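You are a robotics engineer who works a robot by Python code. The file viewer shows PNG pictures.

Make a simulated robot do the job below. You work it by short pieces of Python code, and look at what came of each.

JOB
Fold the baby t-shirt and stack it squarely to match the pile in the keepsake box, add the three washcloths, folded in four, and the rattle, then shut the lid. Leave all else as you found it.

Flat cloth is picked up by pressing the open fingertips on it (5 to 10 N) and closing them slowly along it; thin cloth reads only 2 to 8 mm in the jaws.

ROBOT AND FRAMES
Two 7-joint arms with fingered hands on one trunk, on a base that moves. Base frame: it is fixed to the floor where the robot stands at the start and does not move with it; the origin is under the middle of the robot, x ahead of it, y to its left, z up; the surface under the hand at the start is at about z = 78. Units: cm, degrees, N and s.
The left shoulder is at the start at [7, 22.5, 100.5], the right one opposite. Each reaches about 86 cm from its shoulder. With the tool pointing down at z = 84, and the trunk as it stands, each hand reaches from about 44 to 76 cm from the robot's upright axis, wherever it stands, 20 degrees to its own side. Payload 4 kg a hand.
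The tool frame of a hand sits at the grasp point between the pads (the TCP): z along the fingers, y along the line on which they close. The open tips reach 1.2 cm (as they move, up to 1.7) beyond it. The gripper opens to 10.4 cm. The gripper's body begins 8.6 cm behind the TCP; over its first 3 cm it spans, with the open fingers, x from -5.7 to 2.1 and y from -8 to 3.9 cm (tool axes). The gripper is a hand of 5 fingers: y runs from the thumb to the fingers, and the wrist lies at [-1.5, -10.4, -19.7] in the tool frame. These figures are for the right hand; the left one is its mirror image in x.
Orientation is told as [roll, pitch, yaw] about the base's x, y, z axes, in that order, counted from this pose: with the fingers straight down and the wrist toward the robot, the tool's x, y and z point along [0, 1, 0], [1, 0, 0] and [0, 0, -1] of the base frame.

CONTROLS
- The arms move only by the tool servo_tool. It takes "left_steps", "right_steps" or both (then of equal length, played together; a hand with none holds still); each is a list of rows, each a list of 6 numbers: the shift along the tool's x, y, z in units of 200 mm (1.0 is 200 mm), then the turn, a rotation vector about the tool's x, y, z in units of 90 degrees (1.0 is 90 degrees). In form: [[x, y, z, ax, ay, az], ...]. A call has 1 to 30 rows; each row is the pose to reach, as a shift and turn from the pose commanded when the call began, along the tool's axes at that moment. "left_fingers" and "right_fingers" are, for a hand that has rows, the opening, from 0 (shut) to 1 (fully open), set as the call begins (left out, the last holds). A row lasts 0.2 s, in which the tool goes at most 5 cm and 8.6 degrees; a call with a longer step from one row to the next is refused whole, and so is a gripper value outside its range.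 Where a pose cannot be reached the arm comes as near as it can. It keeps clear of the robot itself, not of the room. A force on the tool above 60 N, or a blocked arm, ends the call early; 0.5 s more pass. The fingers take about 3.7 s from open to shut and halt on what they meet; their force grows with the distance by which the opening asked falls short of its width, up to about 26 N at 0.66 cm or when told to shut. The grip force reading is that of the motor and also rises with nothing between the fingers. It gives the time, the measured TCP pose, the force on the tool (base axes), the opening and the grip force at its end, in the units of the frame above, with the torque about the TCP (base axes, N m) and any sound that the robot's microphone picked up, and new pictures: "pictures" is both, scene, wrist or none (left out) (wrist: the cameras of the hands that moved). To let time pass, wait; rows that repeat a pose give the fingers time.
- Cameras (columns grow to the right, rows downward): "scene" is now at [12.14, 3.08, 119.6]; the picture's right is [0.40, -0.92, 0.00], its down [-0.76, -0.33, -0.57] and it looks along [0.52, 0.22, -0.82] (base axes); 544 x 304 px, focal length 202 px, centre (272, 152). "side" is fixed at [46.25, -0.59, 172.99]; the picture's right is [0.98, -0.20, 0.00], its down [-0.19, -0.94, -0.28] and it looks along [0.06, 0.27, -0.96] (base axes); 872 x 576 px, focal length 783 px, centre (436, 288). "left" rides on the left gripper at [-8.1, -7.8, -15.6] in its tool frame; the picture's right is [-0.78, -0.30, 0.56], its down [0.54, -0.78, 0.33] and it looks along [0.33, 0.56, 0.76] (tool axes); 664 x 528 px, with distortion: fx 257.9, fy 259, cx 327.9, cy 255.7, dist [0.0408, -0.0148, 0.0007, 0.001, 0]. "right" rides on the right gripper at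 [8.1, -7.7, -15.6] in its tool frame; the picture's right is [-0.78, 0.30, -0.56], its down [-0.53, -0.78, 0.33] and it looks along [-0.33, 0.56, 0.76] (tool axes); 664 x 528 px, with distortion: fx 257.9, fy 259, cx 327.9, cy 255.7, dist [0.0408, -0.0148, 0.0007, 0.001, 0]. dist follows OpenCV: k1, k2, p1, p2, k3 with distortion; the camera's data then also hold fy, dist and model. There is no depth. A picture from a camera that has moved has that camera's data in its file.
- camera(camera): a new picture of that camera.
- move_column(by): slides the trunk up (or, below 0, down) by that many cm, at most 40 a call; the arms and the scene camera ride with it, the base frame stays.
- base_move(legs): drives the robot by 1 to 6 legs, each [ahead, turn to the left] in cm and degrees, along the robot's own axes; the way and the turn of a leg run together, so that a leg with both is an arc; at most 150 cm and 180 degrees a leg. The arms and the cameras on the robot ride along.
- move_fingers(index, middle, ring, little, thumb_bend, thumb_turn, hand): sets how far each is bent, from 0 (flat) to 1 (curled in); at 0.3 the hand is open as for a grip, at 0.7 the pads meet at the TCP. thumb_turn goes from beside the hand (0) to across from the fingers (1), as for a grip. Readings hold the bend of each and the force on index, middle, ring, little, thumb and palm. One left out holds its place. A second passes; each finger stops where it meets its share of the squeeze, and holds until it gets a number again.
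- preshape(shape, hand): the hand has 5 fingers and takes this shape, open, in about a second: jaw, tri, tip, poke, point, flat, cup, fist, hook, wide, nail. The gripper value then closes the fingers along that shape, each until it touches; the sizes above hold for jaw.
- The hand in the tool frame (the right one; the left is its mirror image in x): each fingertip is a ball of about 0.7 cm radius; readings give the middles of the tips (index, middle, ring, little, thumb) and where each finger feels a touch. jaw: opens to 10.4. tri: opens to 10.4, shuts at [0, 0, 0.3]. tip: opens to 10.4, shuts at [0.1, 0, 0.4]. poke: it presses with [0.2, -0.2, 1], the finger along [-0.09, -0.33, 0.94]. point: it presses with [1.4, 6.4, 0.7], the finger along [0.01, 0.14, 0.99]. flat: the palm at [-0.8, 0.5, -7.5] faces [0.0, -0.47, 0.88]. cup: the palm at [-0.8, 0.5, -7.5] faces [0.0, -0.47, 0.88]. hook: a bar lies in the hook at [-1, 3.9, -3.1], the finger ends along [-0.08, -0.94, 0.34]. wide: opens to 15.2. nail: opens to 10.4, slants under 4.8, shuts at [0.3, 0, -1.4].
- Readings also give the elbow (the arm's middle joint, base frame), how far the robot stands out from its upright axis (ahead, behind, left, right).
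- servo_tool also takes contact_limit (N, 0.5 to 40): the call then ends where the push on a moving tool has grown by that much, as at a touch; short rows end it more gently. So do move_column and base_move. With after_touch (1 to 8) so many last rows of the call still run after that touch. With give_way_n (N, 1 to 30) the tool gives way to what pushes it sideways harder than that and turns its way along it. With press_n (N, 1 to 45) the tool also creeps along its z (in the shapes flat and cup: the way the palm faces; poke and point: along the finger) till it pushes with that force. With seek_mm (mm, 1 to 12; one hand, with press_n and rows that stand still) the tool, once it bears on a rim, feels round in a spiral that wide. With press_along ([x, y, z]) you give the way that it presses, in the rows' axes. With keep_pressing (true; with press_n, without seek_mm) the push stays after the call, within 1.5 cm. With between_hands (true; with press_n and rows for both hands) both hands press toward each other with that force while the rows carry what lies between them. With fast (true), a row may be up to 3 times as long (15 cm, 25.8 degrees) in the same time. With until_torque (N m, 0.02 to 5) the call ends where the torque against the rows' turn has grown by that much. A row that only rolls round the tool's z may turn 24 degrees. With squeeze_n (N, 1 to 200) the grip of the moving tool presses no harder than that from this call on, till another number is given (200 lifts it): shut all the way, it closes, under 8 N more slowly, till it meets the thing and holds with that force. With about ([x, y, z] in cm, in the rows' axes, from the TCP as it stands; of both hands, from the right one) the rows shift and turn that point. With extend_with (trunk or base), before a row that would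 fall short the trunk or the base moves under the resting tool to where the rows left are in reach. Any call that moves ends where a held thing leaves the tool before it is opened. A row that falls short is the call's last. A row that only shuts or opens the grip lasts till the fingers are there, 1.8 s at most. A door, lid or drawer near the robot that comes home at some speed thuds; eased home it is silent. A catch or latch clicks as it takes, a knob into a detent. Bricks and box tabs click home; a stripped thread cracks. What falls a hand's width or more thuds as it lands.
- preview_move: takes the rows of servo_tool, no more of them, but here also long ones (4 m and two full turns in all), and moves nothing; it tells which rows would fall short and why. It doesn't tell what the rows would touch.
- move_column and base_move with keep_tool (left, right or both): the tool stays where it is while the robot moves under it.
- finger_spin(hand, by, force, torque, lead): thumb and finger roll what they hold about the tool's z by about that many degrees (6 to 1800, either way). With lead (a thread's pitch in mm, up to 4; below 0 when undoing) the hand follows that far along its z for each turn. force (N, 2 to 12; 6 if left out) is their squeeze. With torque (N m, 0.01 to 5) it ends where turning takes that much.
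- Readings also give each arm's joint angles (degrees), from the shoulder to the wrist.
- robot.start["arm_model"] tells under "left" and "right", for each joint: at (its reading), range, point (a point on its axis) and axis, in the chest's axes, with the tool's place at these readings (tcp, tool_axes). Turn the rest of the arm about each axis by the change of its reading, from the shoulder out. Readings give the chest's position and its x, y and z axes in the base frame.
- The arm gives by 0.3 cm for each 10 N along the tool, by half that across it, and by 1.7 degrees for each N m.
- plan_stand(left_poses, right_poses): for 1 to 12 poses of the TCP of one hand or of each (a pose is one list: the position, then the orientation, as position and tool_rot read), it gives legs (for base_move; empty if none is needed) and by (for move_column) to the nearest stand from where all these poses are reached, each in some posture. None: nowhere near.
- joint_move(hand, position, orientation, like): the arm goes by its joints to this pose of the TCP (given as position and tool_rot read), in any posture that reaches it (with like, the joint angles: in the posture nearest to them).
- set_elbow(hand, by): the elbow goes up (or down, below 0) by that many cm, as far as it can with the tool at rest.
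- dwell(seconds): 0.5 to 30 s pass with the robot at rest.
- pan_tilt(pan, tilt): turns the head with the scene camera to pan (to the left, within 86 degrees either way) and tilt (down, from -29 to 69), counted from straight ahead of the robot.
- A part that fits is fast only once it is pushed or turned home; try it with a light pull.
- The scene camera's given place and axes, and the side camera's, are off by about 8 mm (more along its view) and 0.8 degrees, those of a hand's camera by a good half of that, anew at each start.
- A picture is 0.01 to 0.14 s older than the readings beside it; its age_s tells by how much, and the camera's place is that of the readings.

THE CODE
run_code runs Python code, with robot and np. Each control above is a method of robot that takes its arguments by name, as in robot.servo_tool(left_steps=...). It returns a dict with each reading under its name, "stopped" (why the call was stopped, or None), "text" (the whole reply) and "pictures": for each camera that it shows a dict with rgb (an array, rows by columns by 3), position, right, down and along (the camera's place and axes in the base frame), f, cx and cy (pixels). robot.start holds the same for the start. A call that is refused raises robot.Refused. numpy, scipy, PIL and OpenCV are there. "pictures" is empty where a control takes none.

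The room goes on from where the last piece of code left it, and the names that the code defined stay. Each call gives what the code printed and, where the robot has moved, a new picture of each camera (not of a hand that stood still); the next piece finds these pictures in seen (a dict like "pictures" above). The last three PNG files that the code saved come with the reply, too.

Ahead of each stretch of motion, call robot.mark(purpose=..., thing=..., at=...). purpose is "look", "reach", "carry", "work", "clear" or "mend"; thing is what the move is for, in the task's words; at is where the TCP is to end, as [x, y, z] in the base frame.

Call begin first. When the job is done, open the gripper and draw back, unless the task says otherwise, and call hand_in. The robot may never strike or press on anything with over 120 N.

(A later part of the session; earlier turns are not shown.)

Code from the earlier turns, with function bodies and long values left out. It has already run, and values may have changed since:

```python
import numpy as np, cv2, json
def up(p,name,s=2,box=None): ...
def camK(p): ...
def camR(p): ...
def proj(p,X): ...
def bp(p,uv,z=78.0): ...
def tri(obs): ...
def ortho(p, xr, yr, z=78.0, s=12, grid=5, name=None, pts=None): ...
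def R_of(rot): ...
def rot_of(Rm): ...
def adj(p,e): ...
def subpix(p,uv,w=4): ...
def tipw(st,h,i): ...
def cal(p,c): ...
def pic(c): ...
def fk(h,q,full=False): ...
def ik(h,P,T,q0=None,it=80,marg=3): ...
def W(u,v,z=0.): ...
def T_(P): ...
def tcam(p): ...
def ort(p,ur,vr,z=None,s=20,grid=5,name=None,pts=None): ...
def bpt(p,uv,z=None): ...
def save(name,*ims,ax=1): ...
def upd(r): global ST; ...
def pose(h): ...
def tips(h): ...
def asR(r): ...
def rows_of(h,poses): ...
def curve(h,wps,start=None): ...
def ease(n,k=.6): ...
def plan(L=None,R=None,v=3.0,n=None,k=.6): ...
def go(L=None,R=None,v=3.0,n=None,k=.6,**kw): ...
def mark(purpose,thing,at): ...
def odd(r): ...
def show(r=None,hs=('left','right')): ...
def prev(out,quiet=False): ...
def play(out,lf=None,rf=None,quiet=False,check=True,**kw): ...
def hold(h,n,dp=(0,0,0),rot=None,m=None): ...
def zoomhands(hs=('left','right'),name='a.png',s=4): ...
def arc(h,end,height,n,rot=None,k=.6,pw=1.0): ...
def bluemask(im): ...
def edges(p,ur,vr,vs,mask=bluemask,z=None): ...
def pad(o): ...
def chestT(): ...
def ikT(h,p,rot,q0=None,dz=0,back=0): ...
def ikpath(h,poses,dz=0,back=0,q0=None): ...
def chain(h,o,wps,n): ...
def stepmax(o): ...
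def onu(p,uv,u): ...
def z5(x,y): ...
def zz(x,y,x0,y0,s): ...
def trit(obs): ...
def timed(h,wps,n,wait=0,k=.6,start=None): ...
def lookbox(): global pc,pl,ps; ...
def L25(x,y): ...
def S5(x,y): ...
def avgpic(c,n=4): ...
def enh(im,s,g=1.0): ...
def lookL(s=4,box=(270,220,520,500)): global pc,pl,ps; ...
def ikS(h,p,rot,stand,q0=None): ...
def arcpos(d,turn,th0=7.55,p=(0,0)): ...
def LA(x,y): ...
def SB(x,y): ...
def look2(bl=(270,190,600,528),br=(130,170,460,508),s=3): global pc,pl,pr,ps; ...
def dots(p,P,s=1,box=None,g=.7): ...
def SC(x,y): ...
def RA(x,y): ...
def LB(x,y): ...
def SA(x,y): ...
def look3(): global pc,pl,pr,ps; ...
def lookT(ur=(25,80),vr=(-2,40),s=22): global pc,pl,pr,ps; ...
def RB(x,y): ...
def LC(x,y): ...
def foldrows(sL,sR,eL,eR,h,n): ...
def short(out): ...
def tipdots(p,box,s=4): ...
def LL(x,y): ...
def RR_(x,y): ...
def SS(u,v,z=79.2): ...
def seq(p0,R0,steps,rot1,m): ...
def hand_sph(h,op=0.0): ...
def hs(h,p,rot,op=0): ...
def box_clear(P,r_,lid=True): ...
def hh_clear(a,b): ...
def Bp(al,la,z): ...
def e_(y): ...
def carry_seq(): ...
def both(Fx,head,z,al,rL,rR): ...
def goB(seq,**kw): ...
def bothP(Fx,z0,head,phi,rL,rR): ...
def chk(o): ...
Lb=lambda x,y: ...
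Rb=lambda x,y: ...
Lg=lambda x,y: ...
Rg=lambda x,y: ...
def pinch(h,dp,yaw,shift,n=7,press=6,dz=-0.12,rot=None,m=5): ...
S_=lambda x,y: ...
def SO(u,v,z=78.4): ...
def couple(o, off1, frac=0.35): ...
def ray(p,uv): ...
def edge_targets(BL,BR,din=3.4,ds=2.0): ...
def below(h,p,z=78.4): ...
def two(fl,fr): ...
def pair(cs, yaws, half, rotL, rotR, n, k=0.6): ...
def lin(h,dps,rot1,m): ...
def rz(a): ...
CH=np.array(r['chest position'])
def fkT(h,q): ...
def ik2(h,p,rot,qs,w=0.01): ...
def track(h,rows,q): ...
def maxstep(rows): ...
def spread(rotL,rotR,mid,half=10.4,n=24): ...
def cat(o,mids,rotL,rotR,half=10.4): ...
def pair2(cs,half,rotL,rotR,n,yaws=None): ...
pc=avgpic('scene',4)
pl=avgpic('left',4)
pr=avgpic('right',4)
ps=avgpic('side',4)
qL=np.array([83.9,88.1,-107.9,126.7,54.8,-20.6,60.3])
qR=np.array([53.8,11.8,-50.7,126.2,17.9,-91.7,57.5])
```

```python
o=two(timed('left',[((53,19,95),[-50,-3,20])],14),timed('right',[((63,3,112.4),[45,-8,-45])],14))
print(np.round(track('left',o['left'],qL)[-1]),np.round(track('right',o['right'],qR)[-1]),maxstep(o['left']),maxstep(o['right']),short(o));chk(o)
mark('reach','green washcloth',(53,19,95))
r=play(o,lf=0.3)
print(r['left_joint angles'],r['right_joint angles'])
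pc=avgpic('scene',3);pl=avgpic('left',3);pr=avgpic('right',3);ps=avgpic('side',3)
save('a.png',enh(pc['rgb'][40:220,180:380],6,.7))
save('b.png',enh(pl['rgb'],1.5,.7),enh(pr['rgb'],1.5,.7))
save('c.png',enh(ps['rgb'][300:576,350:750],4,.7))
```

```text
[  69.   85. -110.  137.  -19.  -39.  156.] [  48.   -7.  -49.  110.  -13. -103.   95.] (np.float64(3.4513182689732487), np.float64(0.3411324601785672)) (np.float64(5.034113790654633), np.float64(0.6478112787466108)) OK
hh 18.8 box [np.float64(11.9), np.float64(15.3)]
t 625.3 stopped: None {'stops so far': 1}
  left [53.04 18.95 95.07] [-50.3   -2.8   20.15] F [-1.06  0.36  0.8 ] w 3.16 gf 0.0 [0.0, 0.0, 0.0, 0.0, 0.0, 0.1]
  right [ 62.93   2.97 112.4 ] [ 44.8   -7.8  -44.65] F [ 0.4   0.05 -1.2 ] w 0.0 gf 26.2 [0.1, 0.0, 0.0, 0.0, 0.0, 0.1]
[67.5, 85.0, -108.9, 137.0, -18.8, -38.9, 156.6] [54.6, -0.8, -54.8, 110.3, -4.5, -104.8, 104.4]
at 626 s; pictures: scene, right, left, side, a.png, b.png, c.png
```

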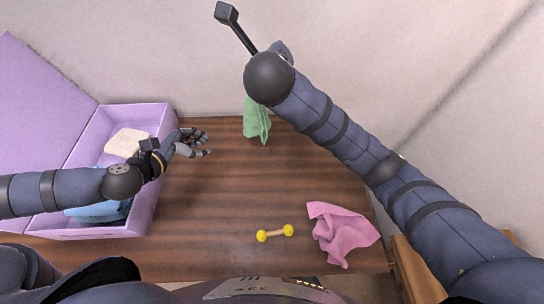

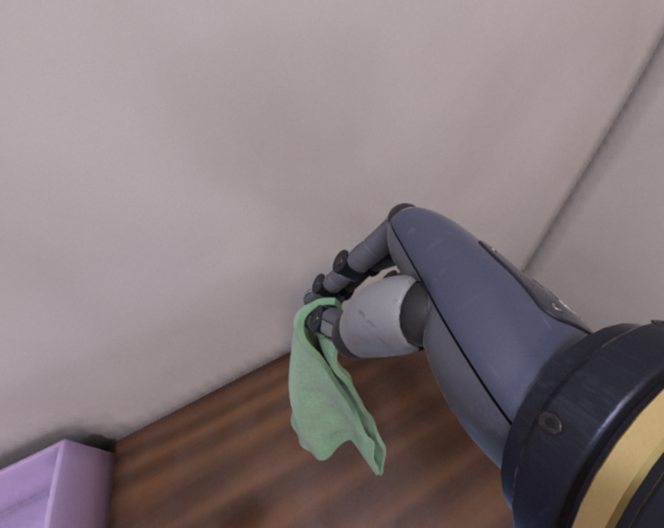

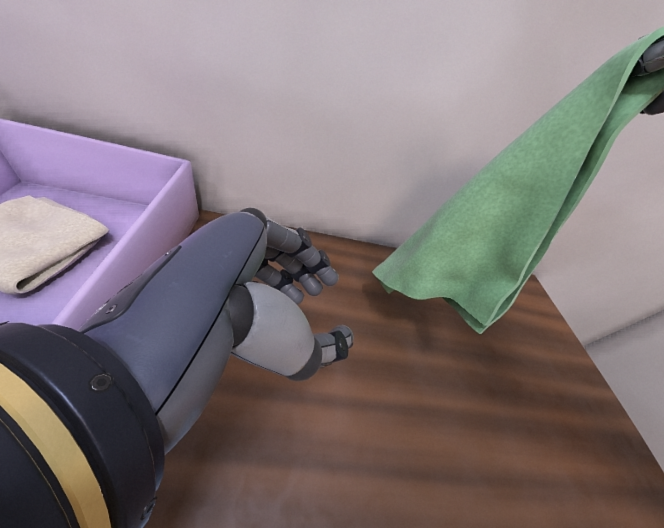

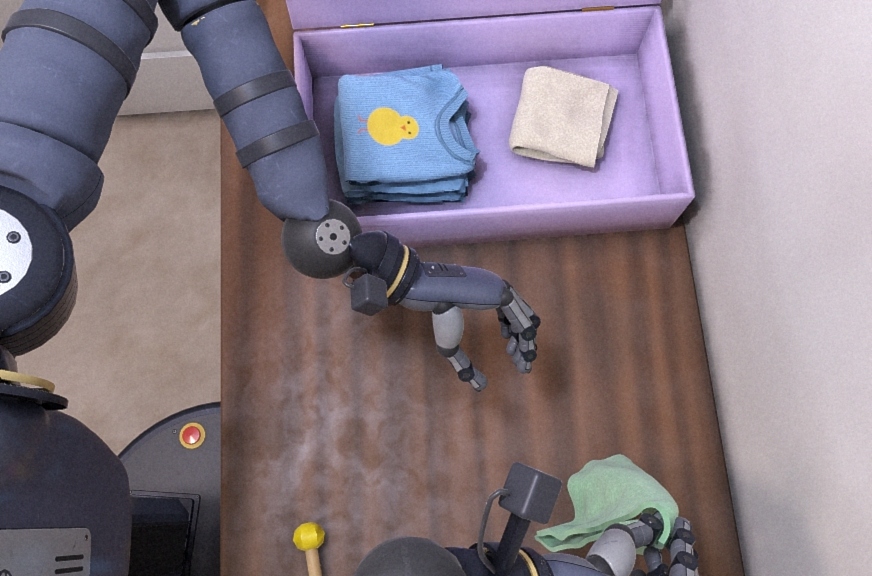

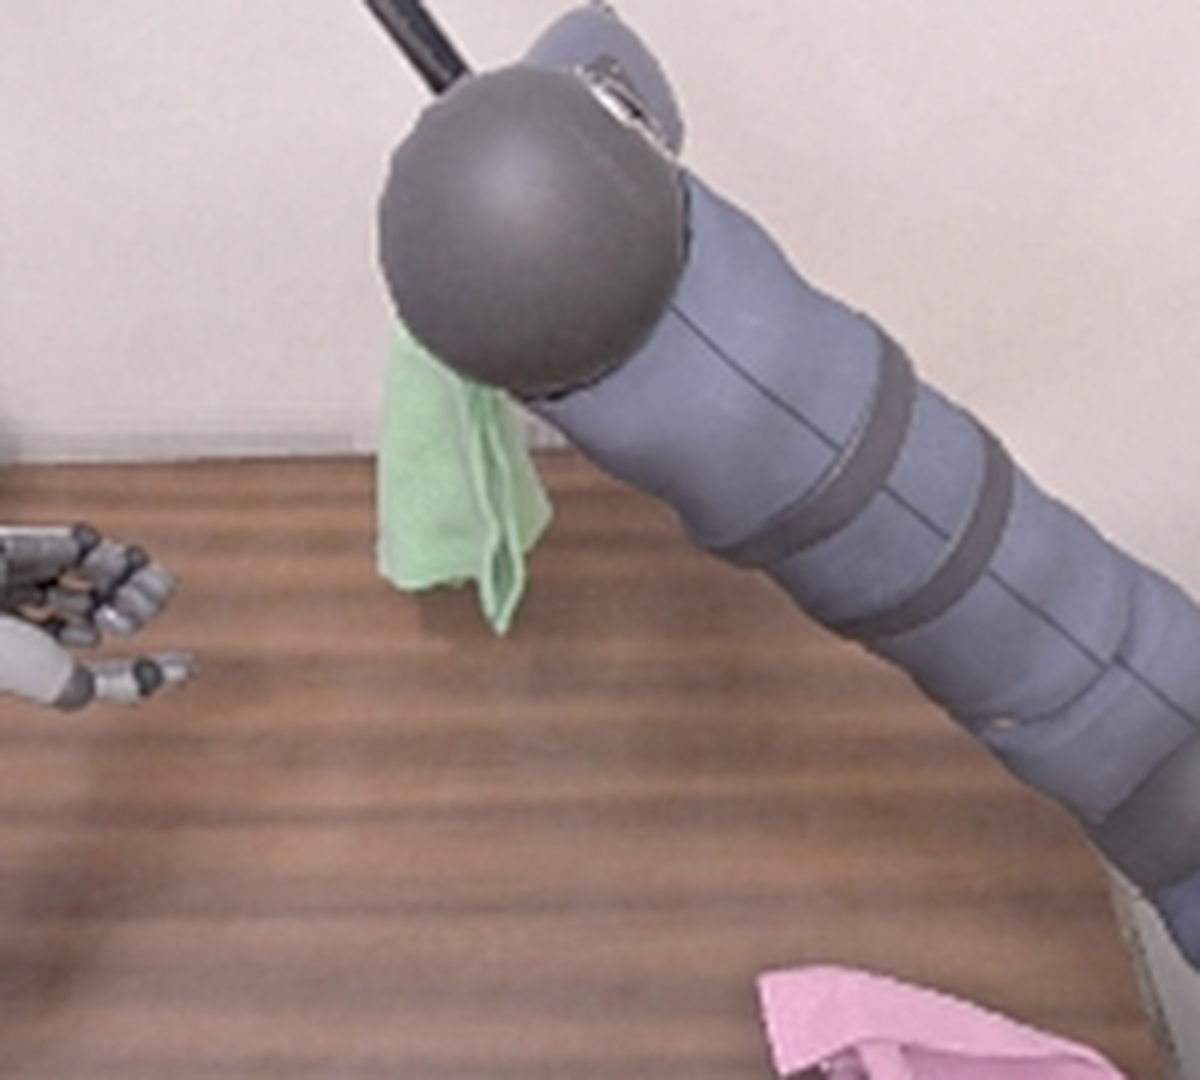

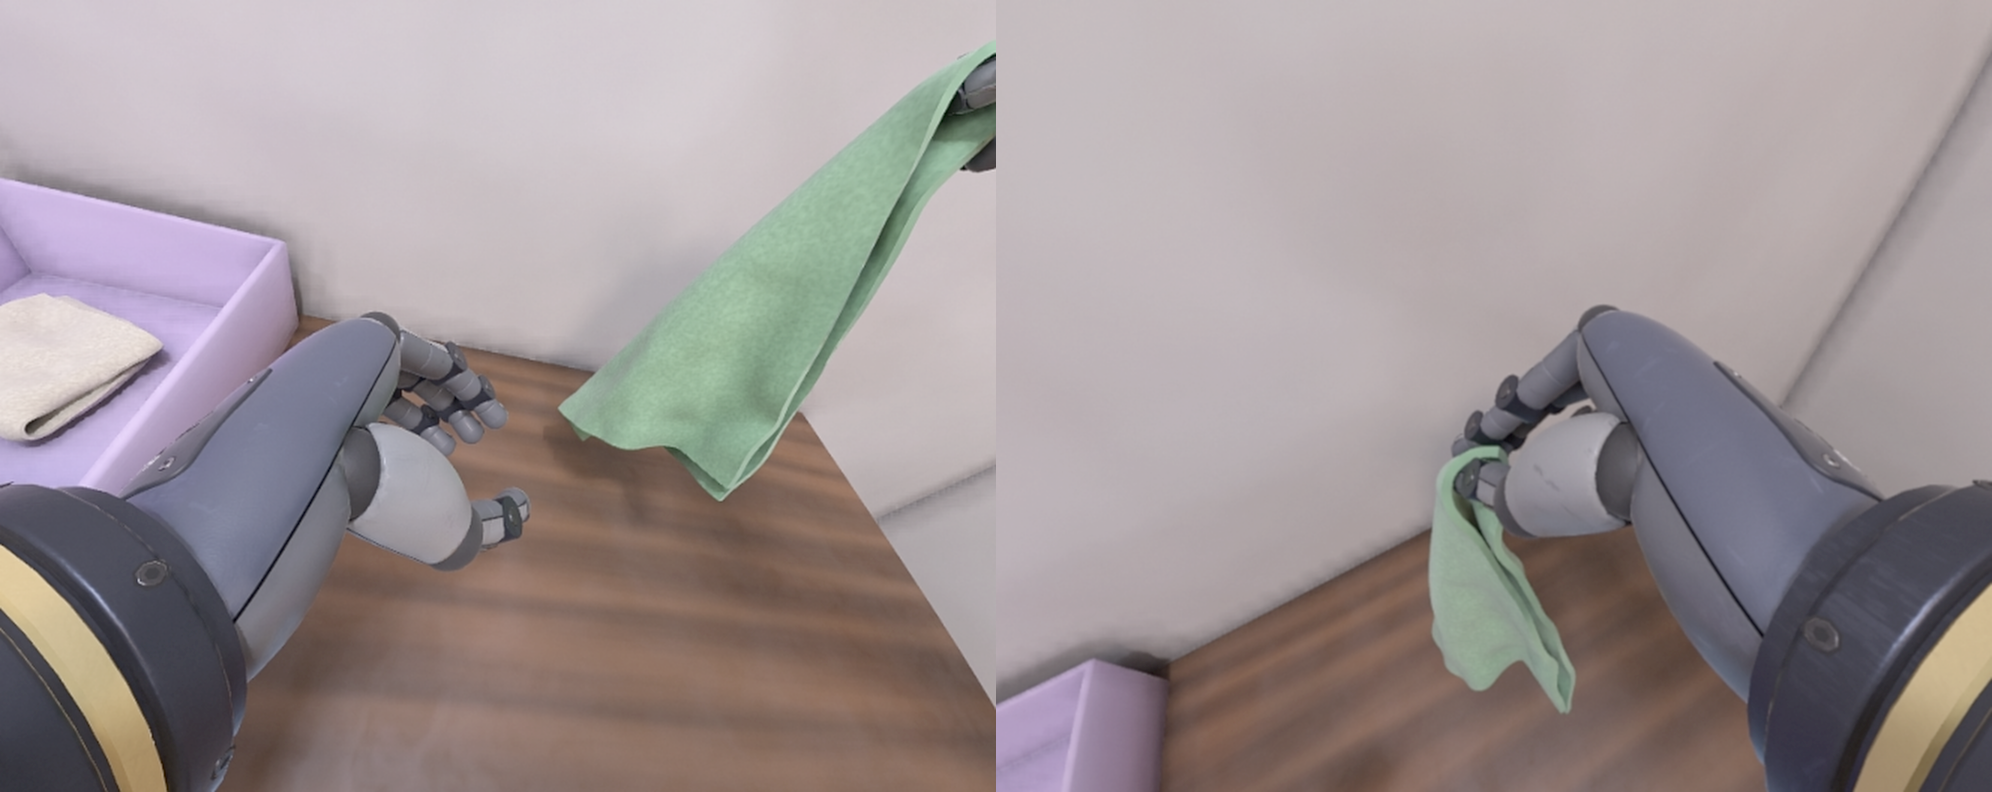

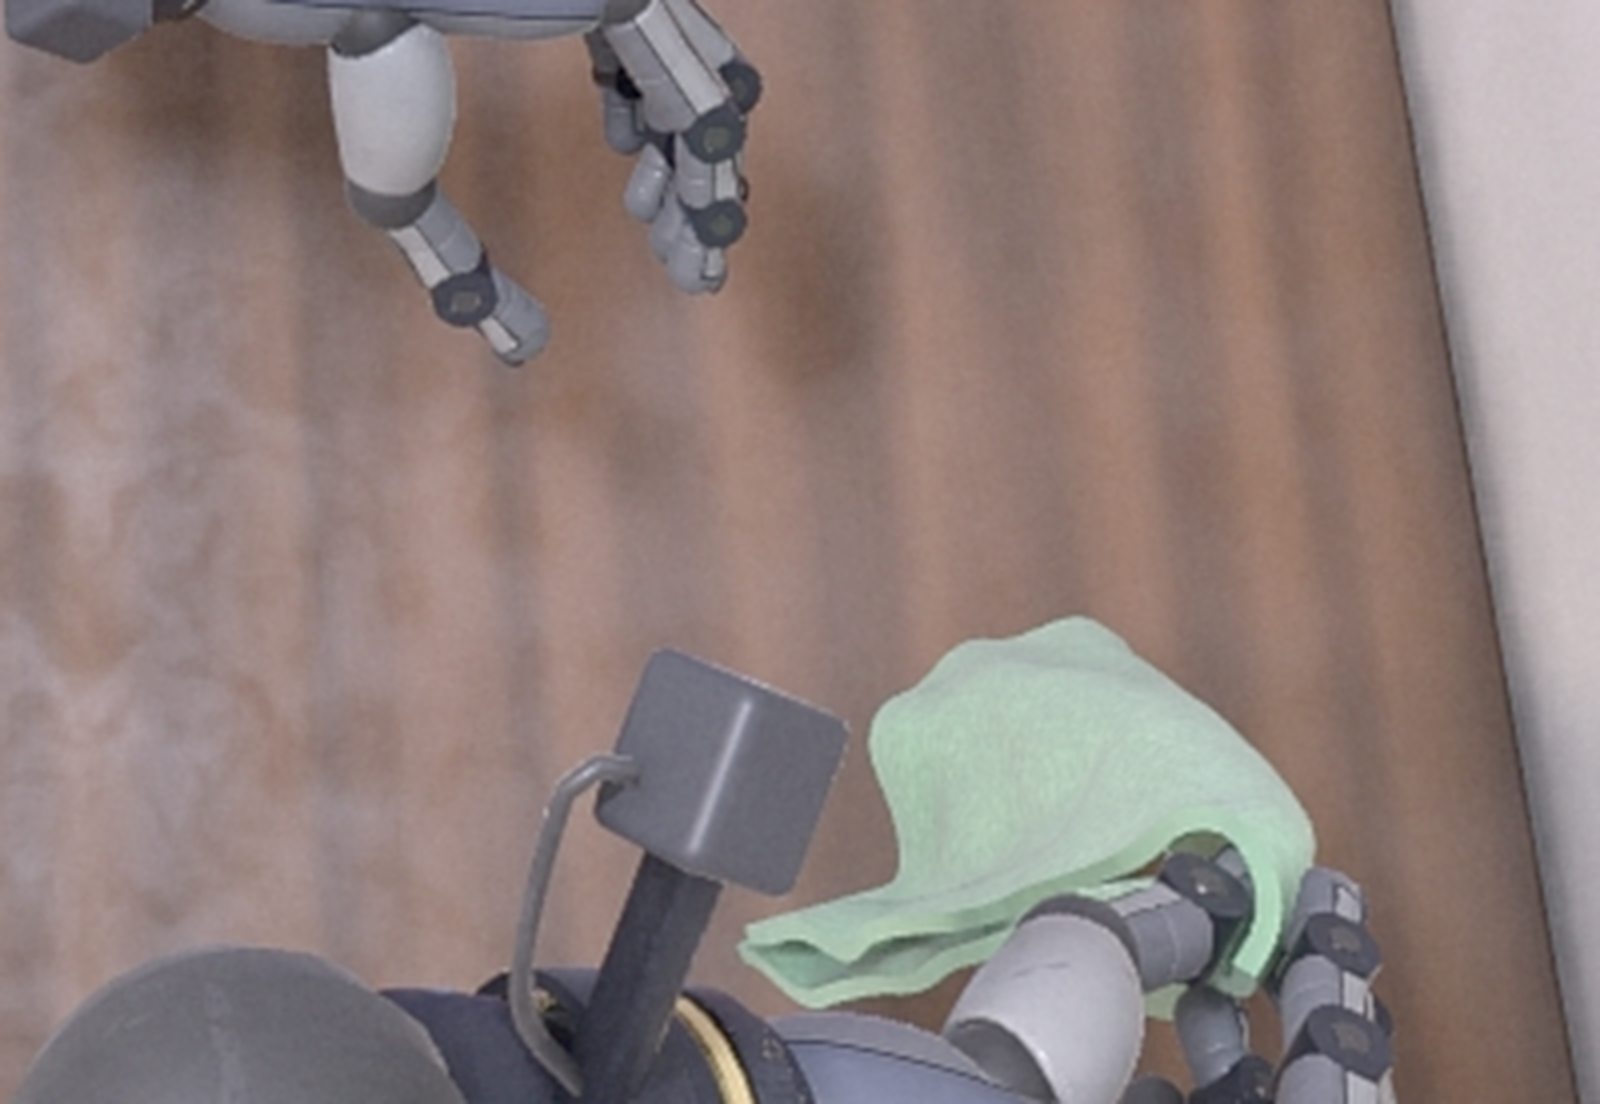

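```python
qL=np.array(r['left_joint angles']);qR=np.array(r['right_joint angles'])
print(CH, r['right_elbow'])
for pR,rR in [((60,0,112.4),[0,10,-15]),((60,0,112.4),[-15,5,-15]),((60,0,112.4),[-20,15,0]),((60,0,112.4),[0,25,0]),((60,0,112.4),[0,25,30]),((58,0,111),[-15,15,15]),((58,0,111),[-25,0,-10])]:
    rows=timed('right',[(pR,rR)],16);Q=track('right',rows,qR);print(pR,rR,np.round(Q[-1]),short({'right':rows}),np.round(fkT('right',Q[-1])[2]),np.round(fkT('right',Q[-1])[3]))
```

```text
[  6.92   1.22 122.59] [34.8, -27.6, 104.5]
(60, 0, 112.4) [0, 10, -15] [  82.    2.  -60.   88.   49. -115.   74.] OK [ 43. -25. 119.] [ 53.   0. 134.]
(60, 0, 112.4) [-15, 5, -15] [  93.   -2.  -75.   82.   55. -115.   73.] OK [ 43. -23. 125.] [ 53.   6. 133.]
(60, 0, 112.4) [-20, 15, 0] [  90.   -4.  -70.   76.   55. -115.   51.] OK [ 44. -22. 123.] [ 55.   5. 133.]
(60, 0, 112.4) [0, 25, 0] [  82.   -1.  -54.   74.   58. -115.   53.] OK [ 43. -23. 119.] [ 59.  -2. 135.]
(60, 0, 112.4) [0, 25, 30] [  79.   -4.  -49.   72.   57. -114.   22.] OK [ 43. -22. 118.] [ 60.  -2. 135.]
(58, 0, 111) [-15, 15, 15] [  80.   -0.  -60.   88.   49. -115.   40.] OK [ 43. -24. 118.] [ 52.   2. 132.]
(58, 0, 111) [-25, 0, -10] [  97.   -3.  -86.   87.   57. -115.   74.] OK [ 43. -22. 127.] [ 49.   9. 130.]
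at 626 s; pictures: scene, side
```

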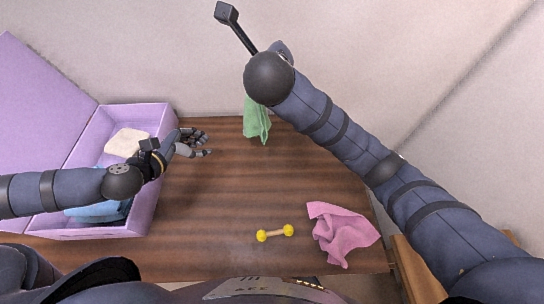

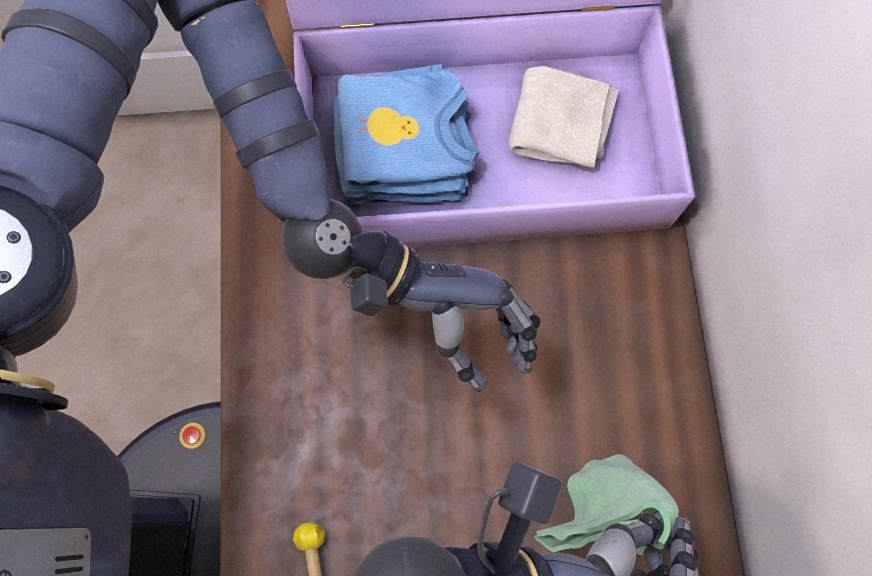

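```python
o={'right':timed('right',[((59,1,112.4),[-10,12,-12])],16)}
print(maxstep(o['right']),short(o))
mark('work','green washcloth',(59,1,112.4))
r=play(o)
print(r['right_joint angles'])
pc=avgpic('scene',3);pl=avgpic('left',3);pr=avgpic('right',3);ps=avgpic('side',3)
save('a.png',enh(pc['rgb'][40:220,180:380],6,.7))
save('b.png',enh(pl['rgb'],1.5,.7),enh(pr['rgb'],1.5,.7))
save('c.png',enh(ps['rgb'][300:576,350:750],4,.7))
```

```text
(np.float64(5.412208690576959), np.float64(0.35641561720730675)) OK
t 630.0 stopped: None {'stops so far': 1}
  right [ 59.01   1.04 112.43] [-10.    11.9  -11.85] F [ 0.71 -0.01  0.2 ] w 0.0 gf 26.4 [0.0, 0.0, 0.1, 0.0, 0.0, 0.0]
[98.1, 1.3, -80.0, 81.8, 69.7, -106.2, 75.1]
at 631 s; pictures: scene, right, side, a.png, b.png, c.png
```

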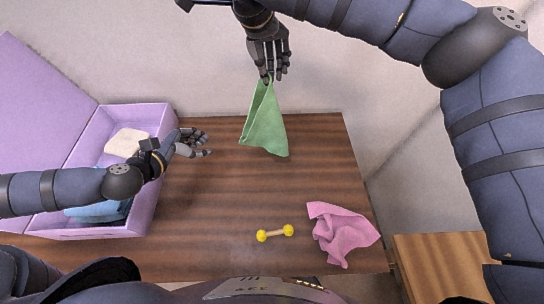

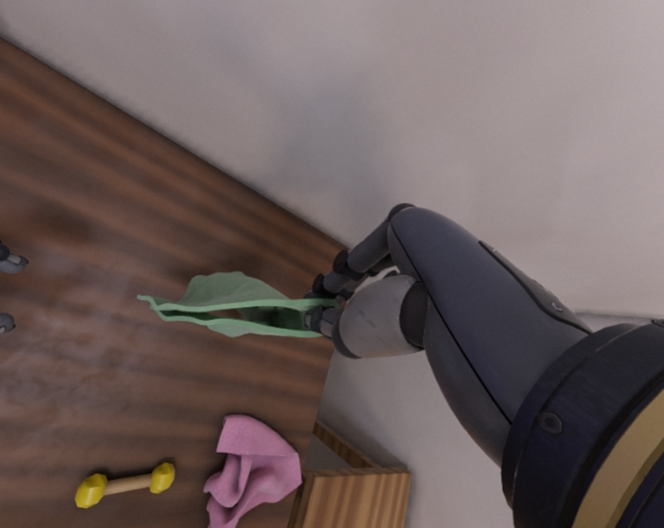

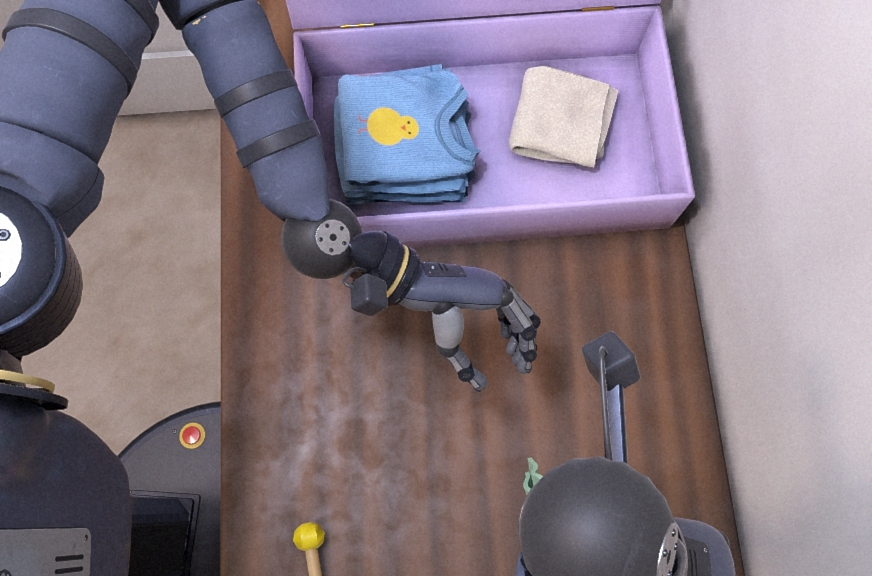

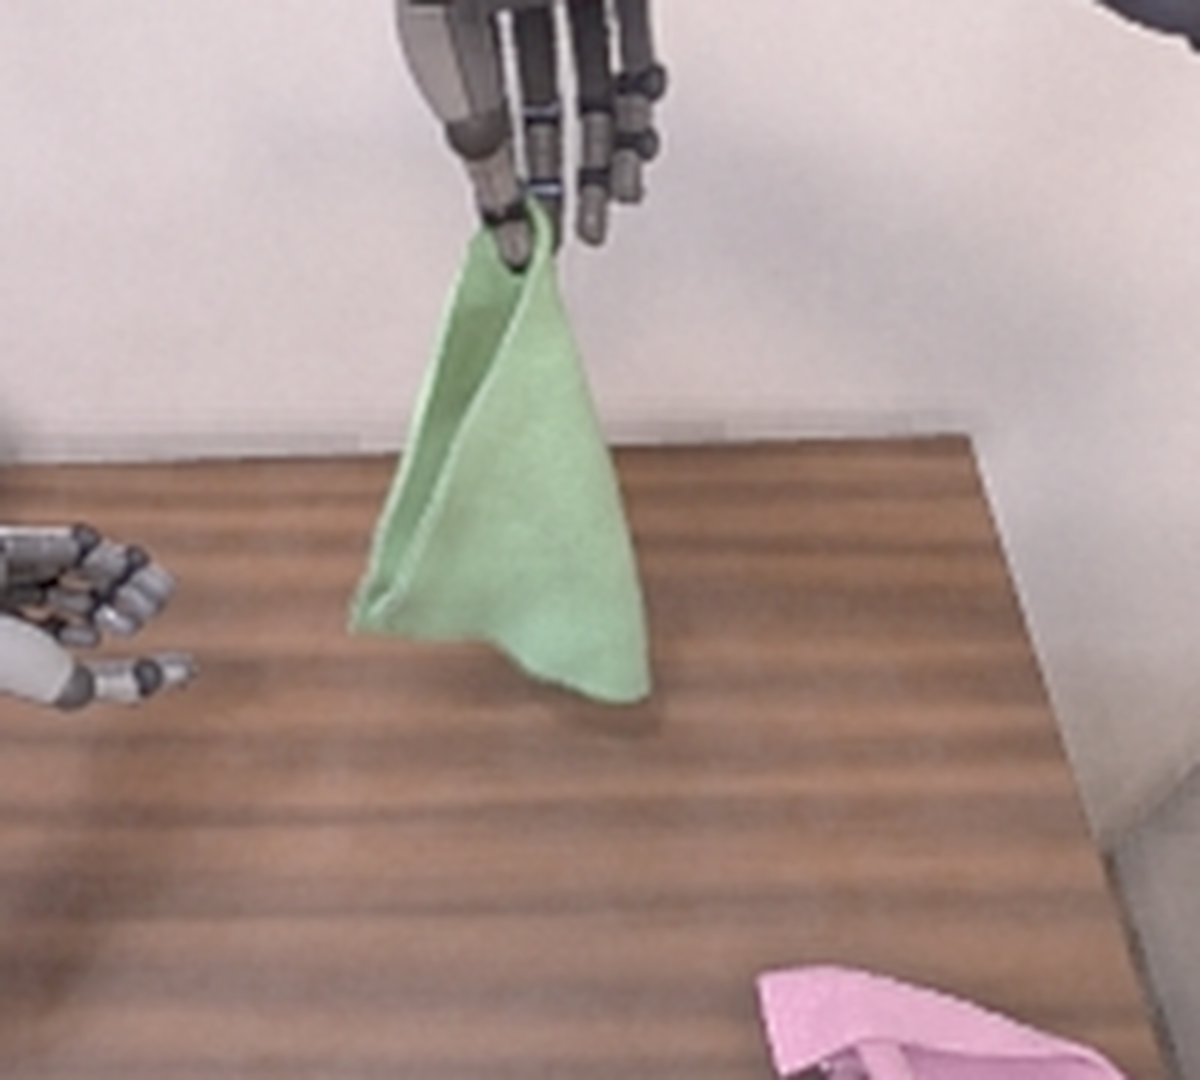

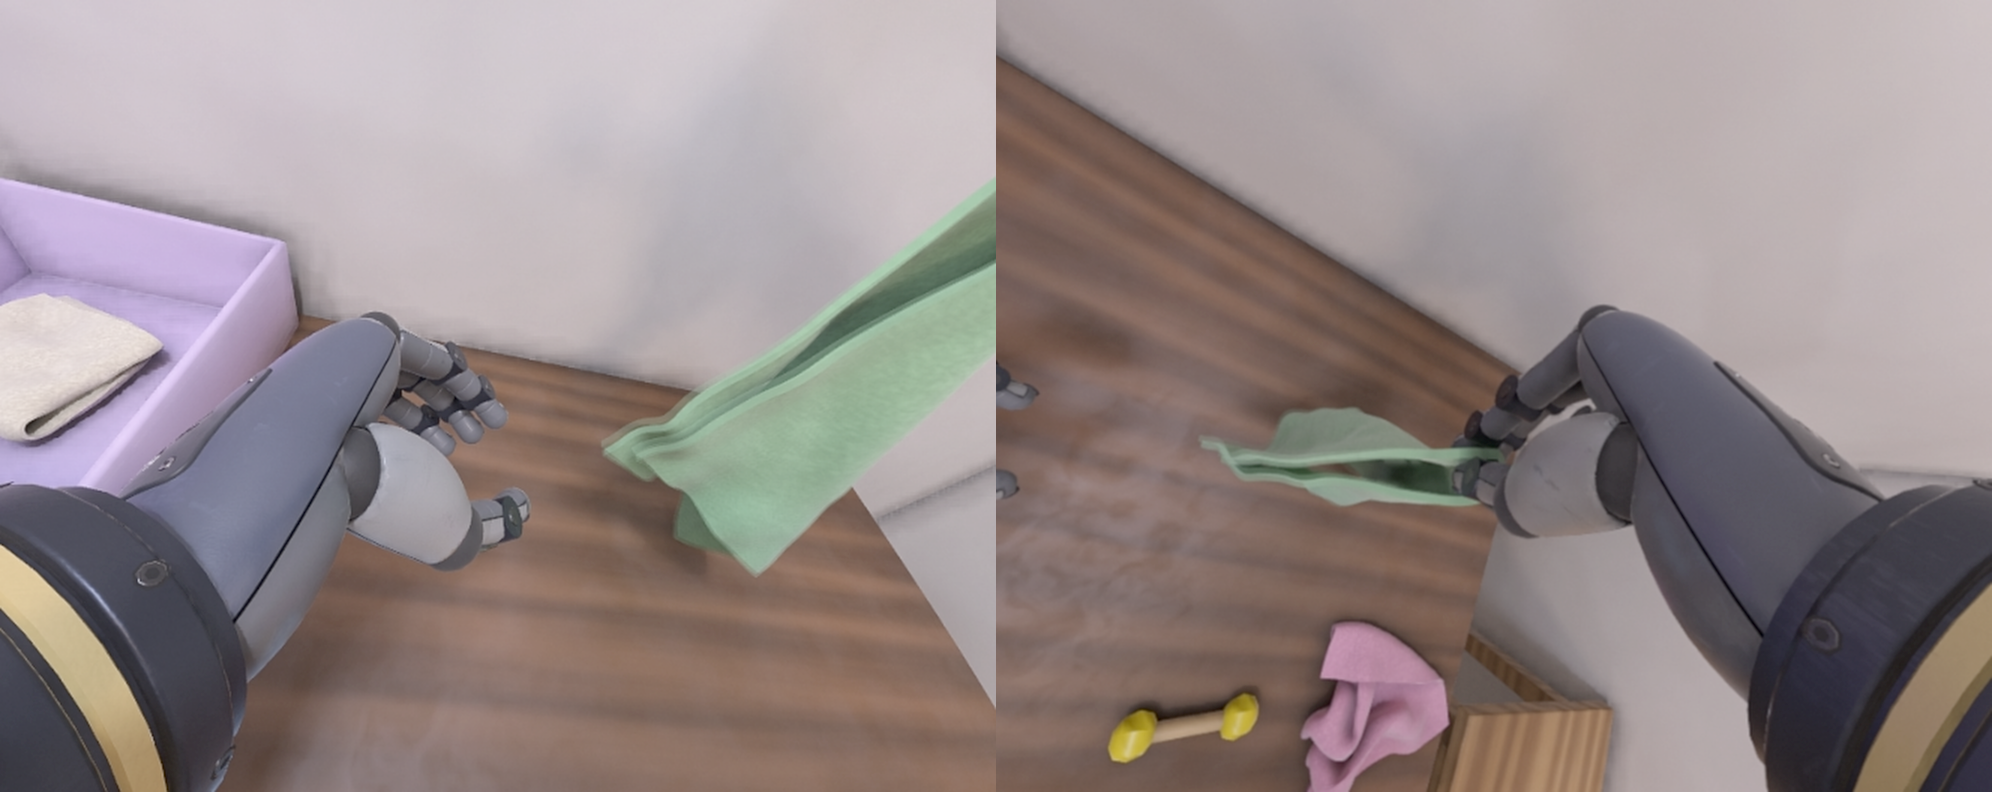

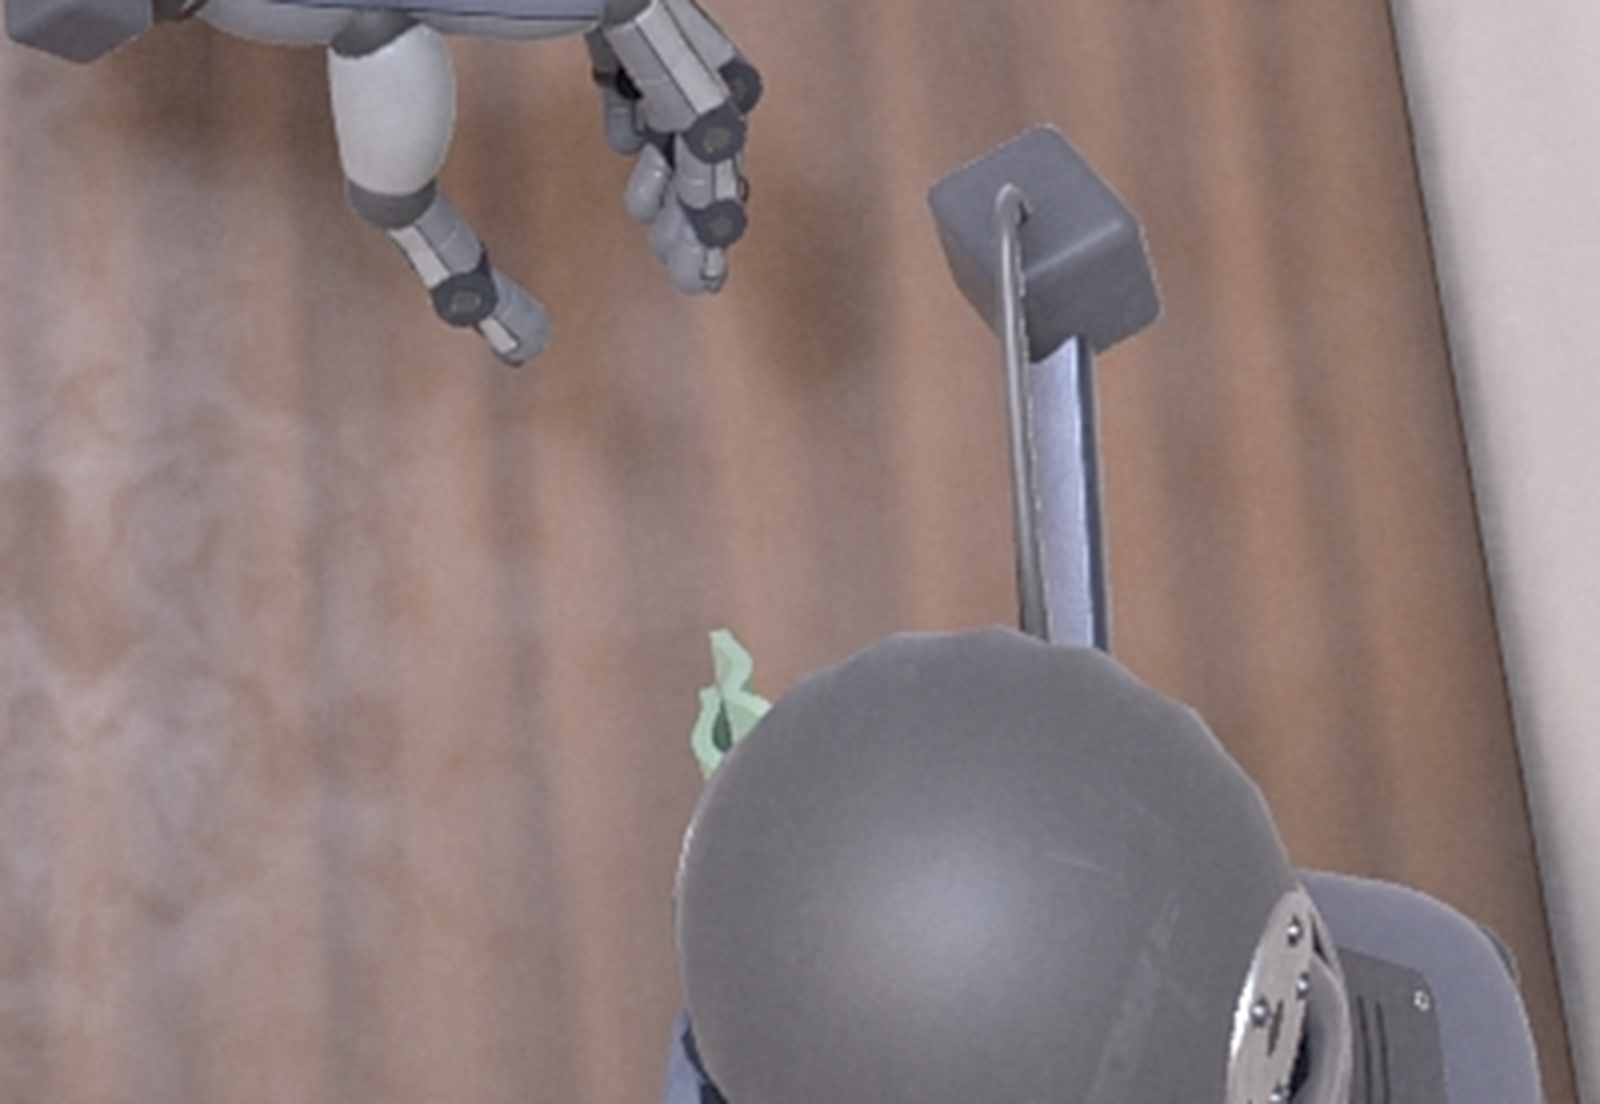

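```python
pc=avgpic('scene',3);pr=avgpic('right',2);ps=avgpic('side',2);pl=pic('left')
save('a.png',enh(pc['rgb'][70:170,225:300],10,.7),enh(ps['rgb'][445:505,505:560],16,.7))
save('b.png',enh(pl['rgb'][100:400,380:664],5,.7))
save('c.png',enh(pr['rgb'][250:360,120:350],7,.7))
```

```text
at 631 s; pictures: a.png, b.png, c.png
```

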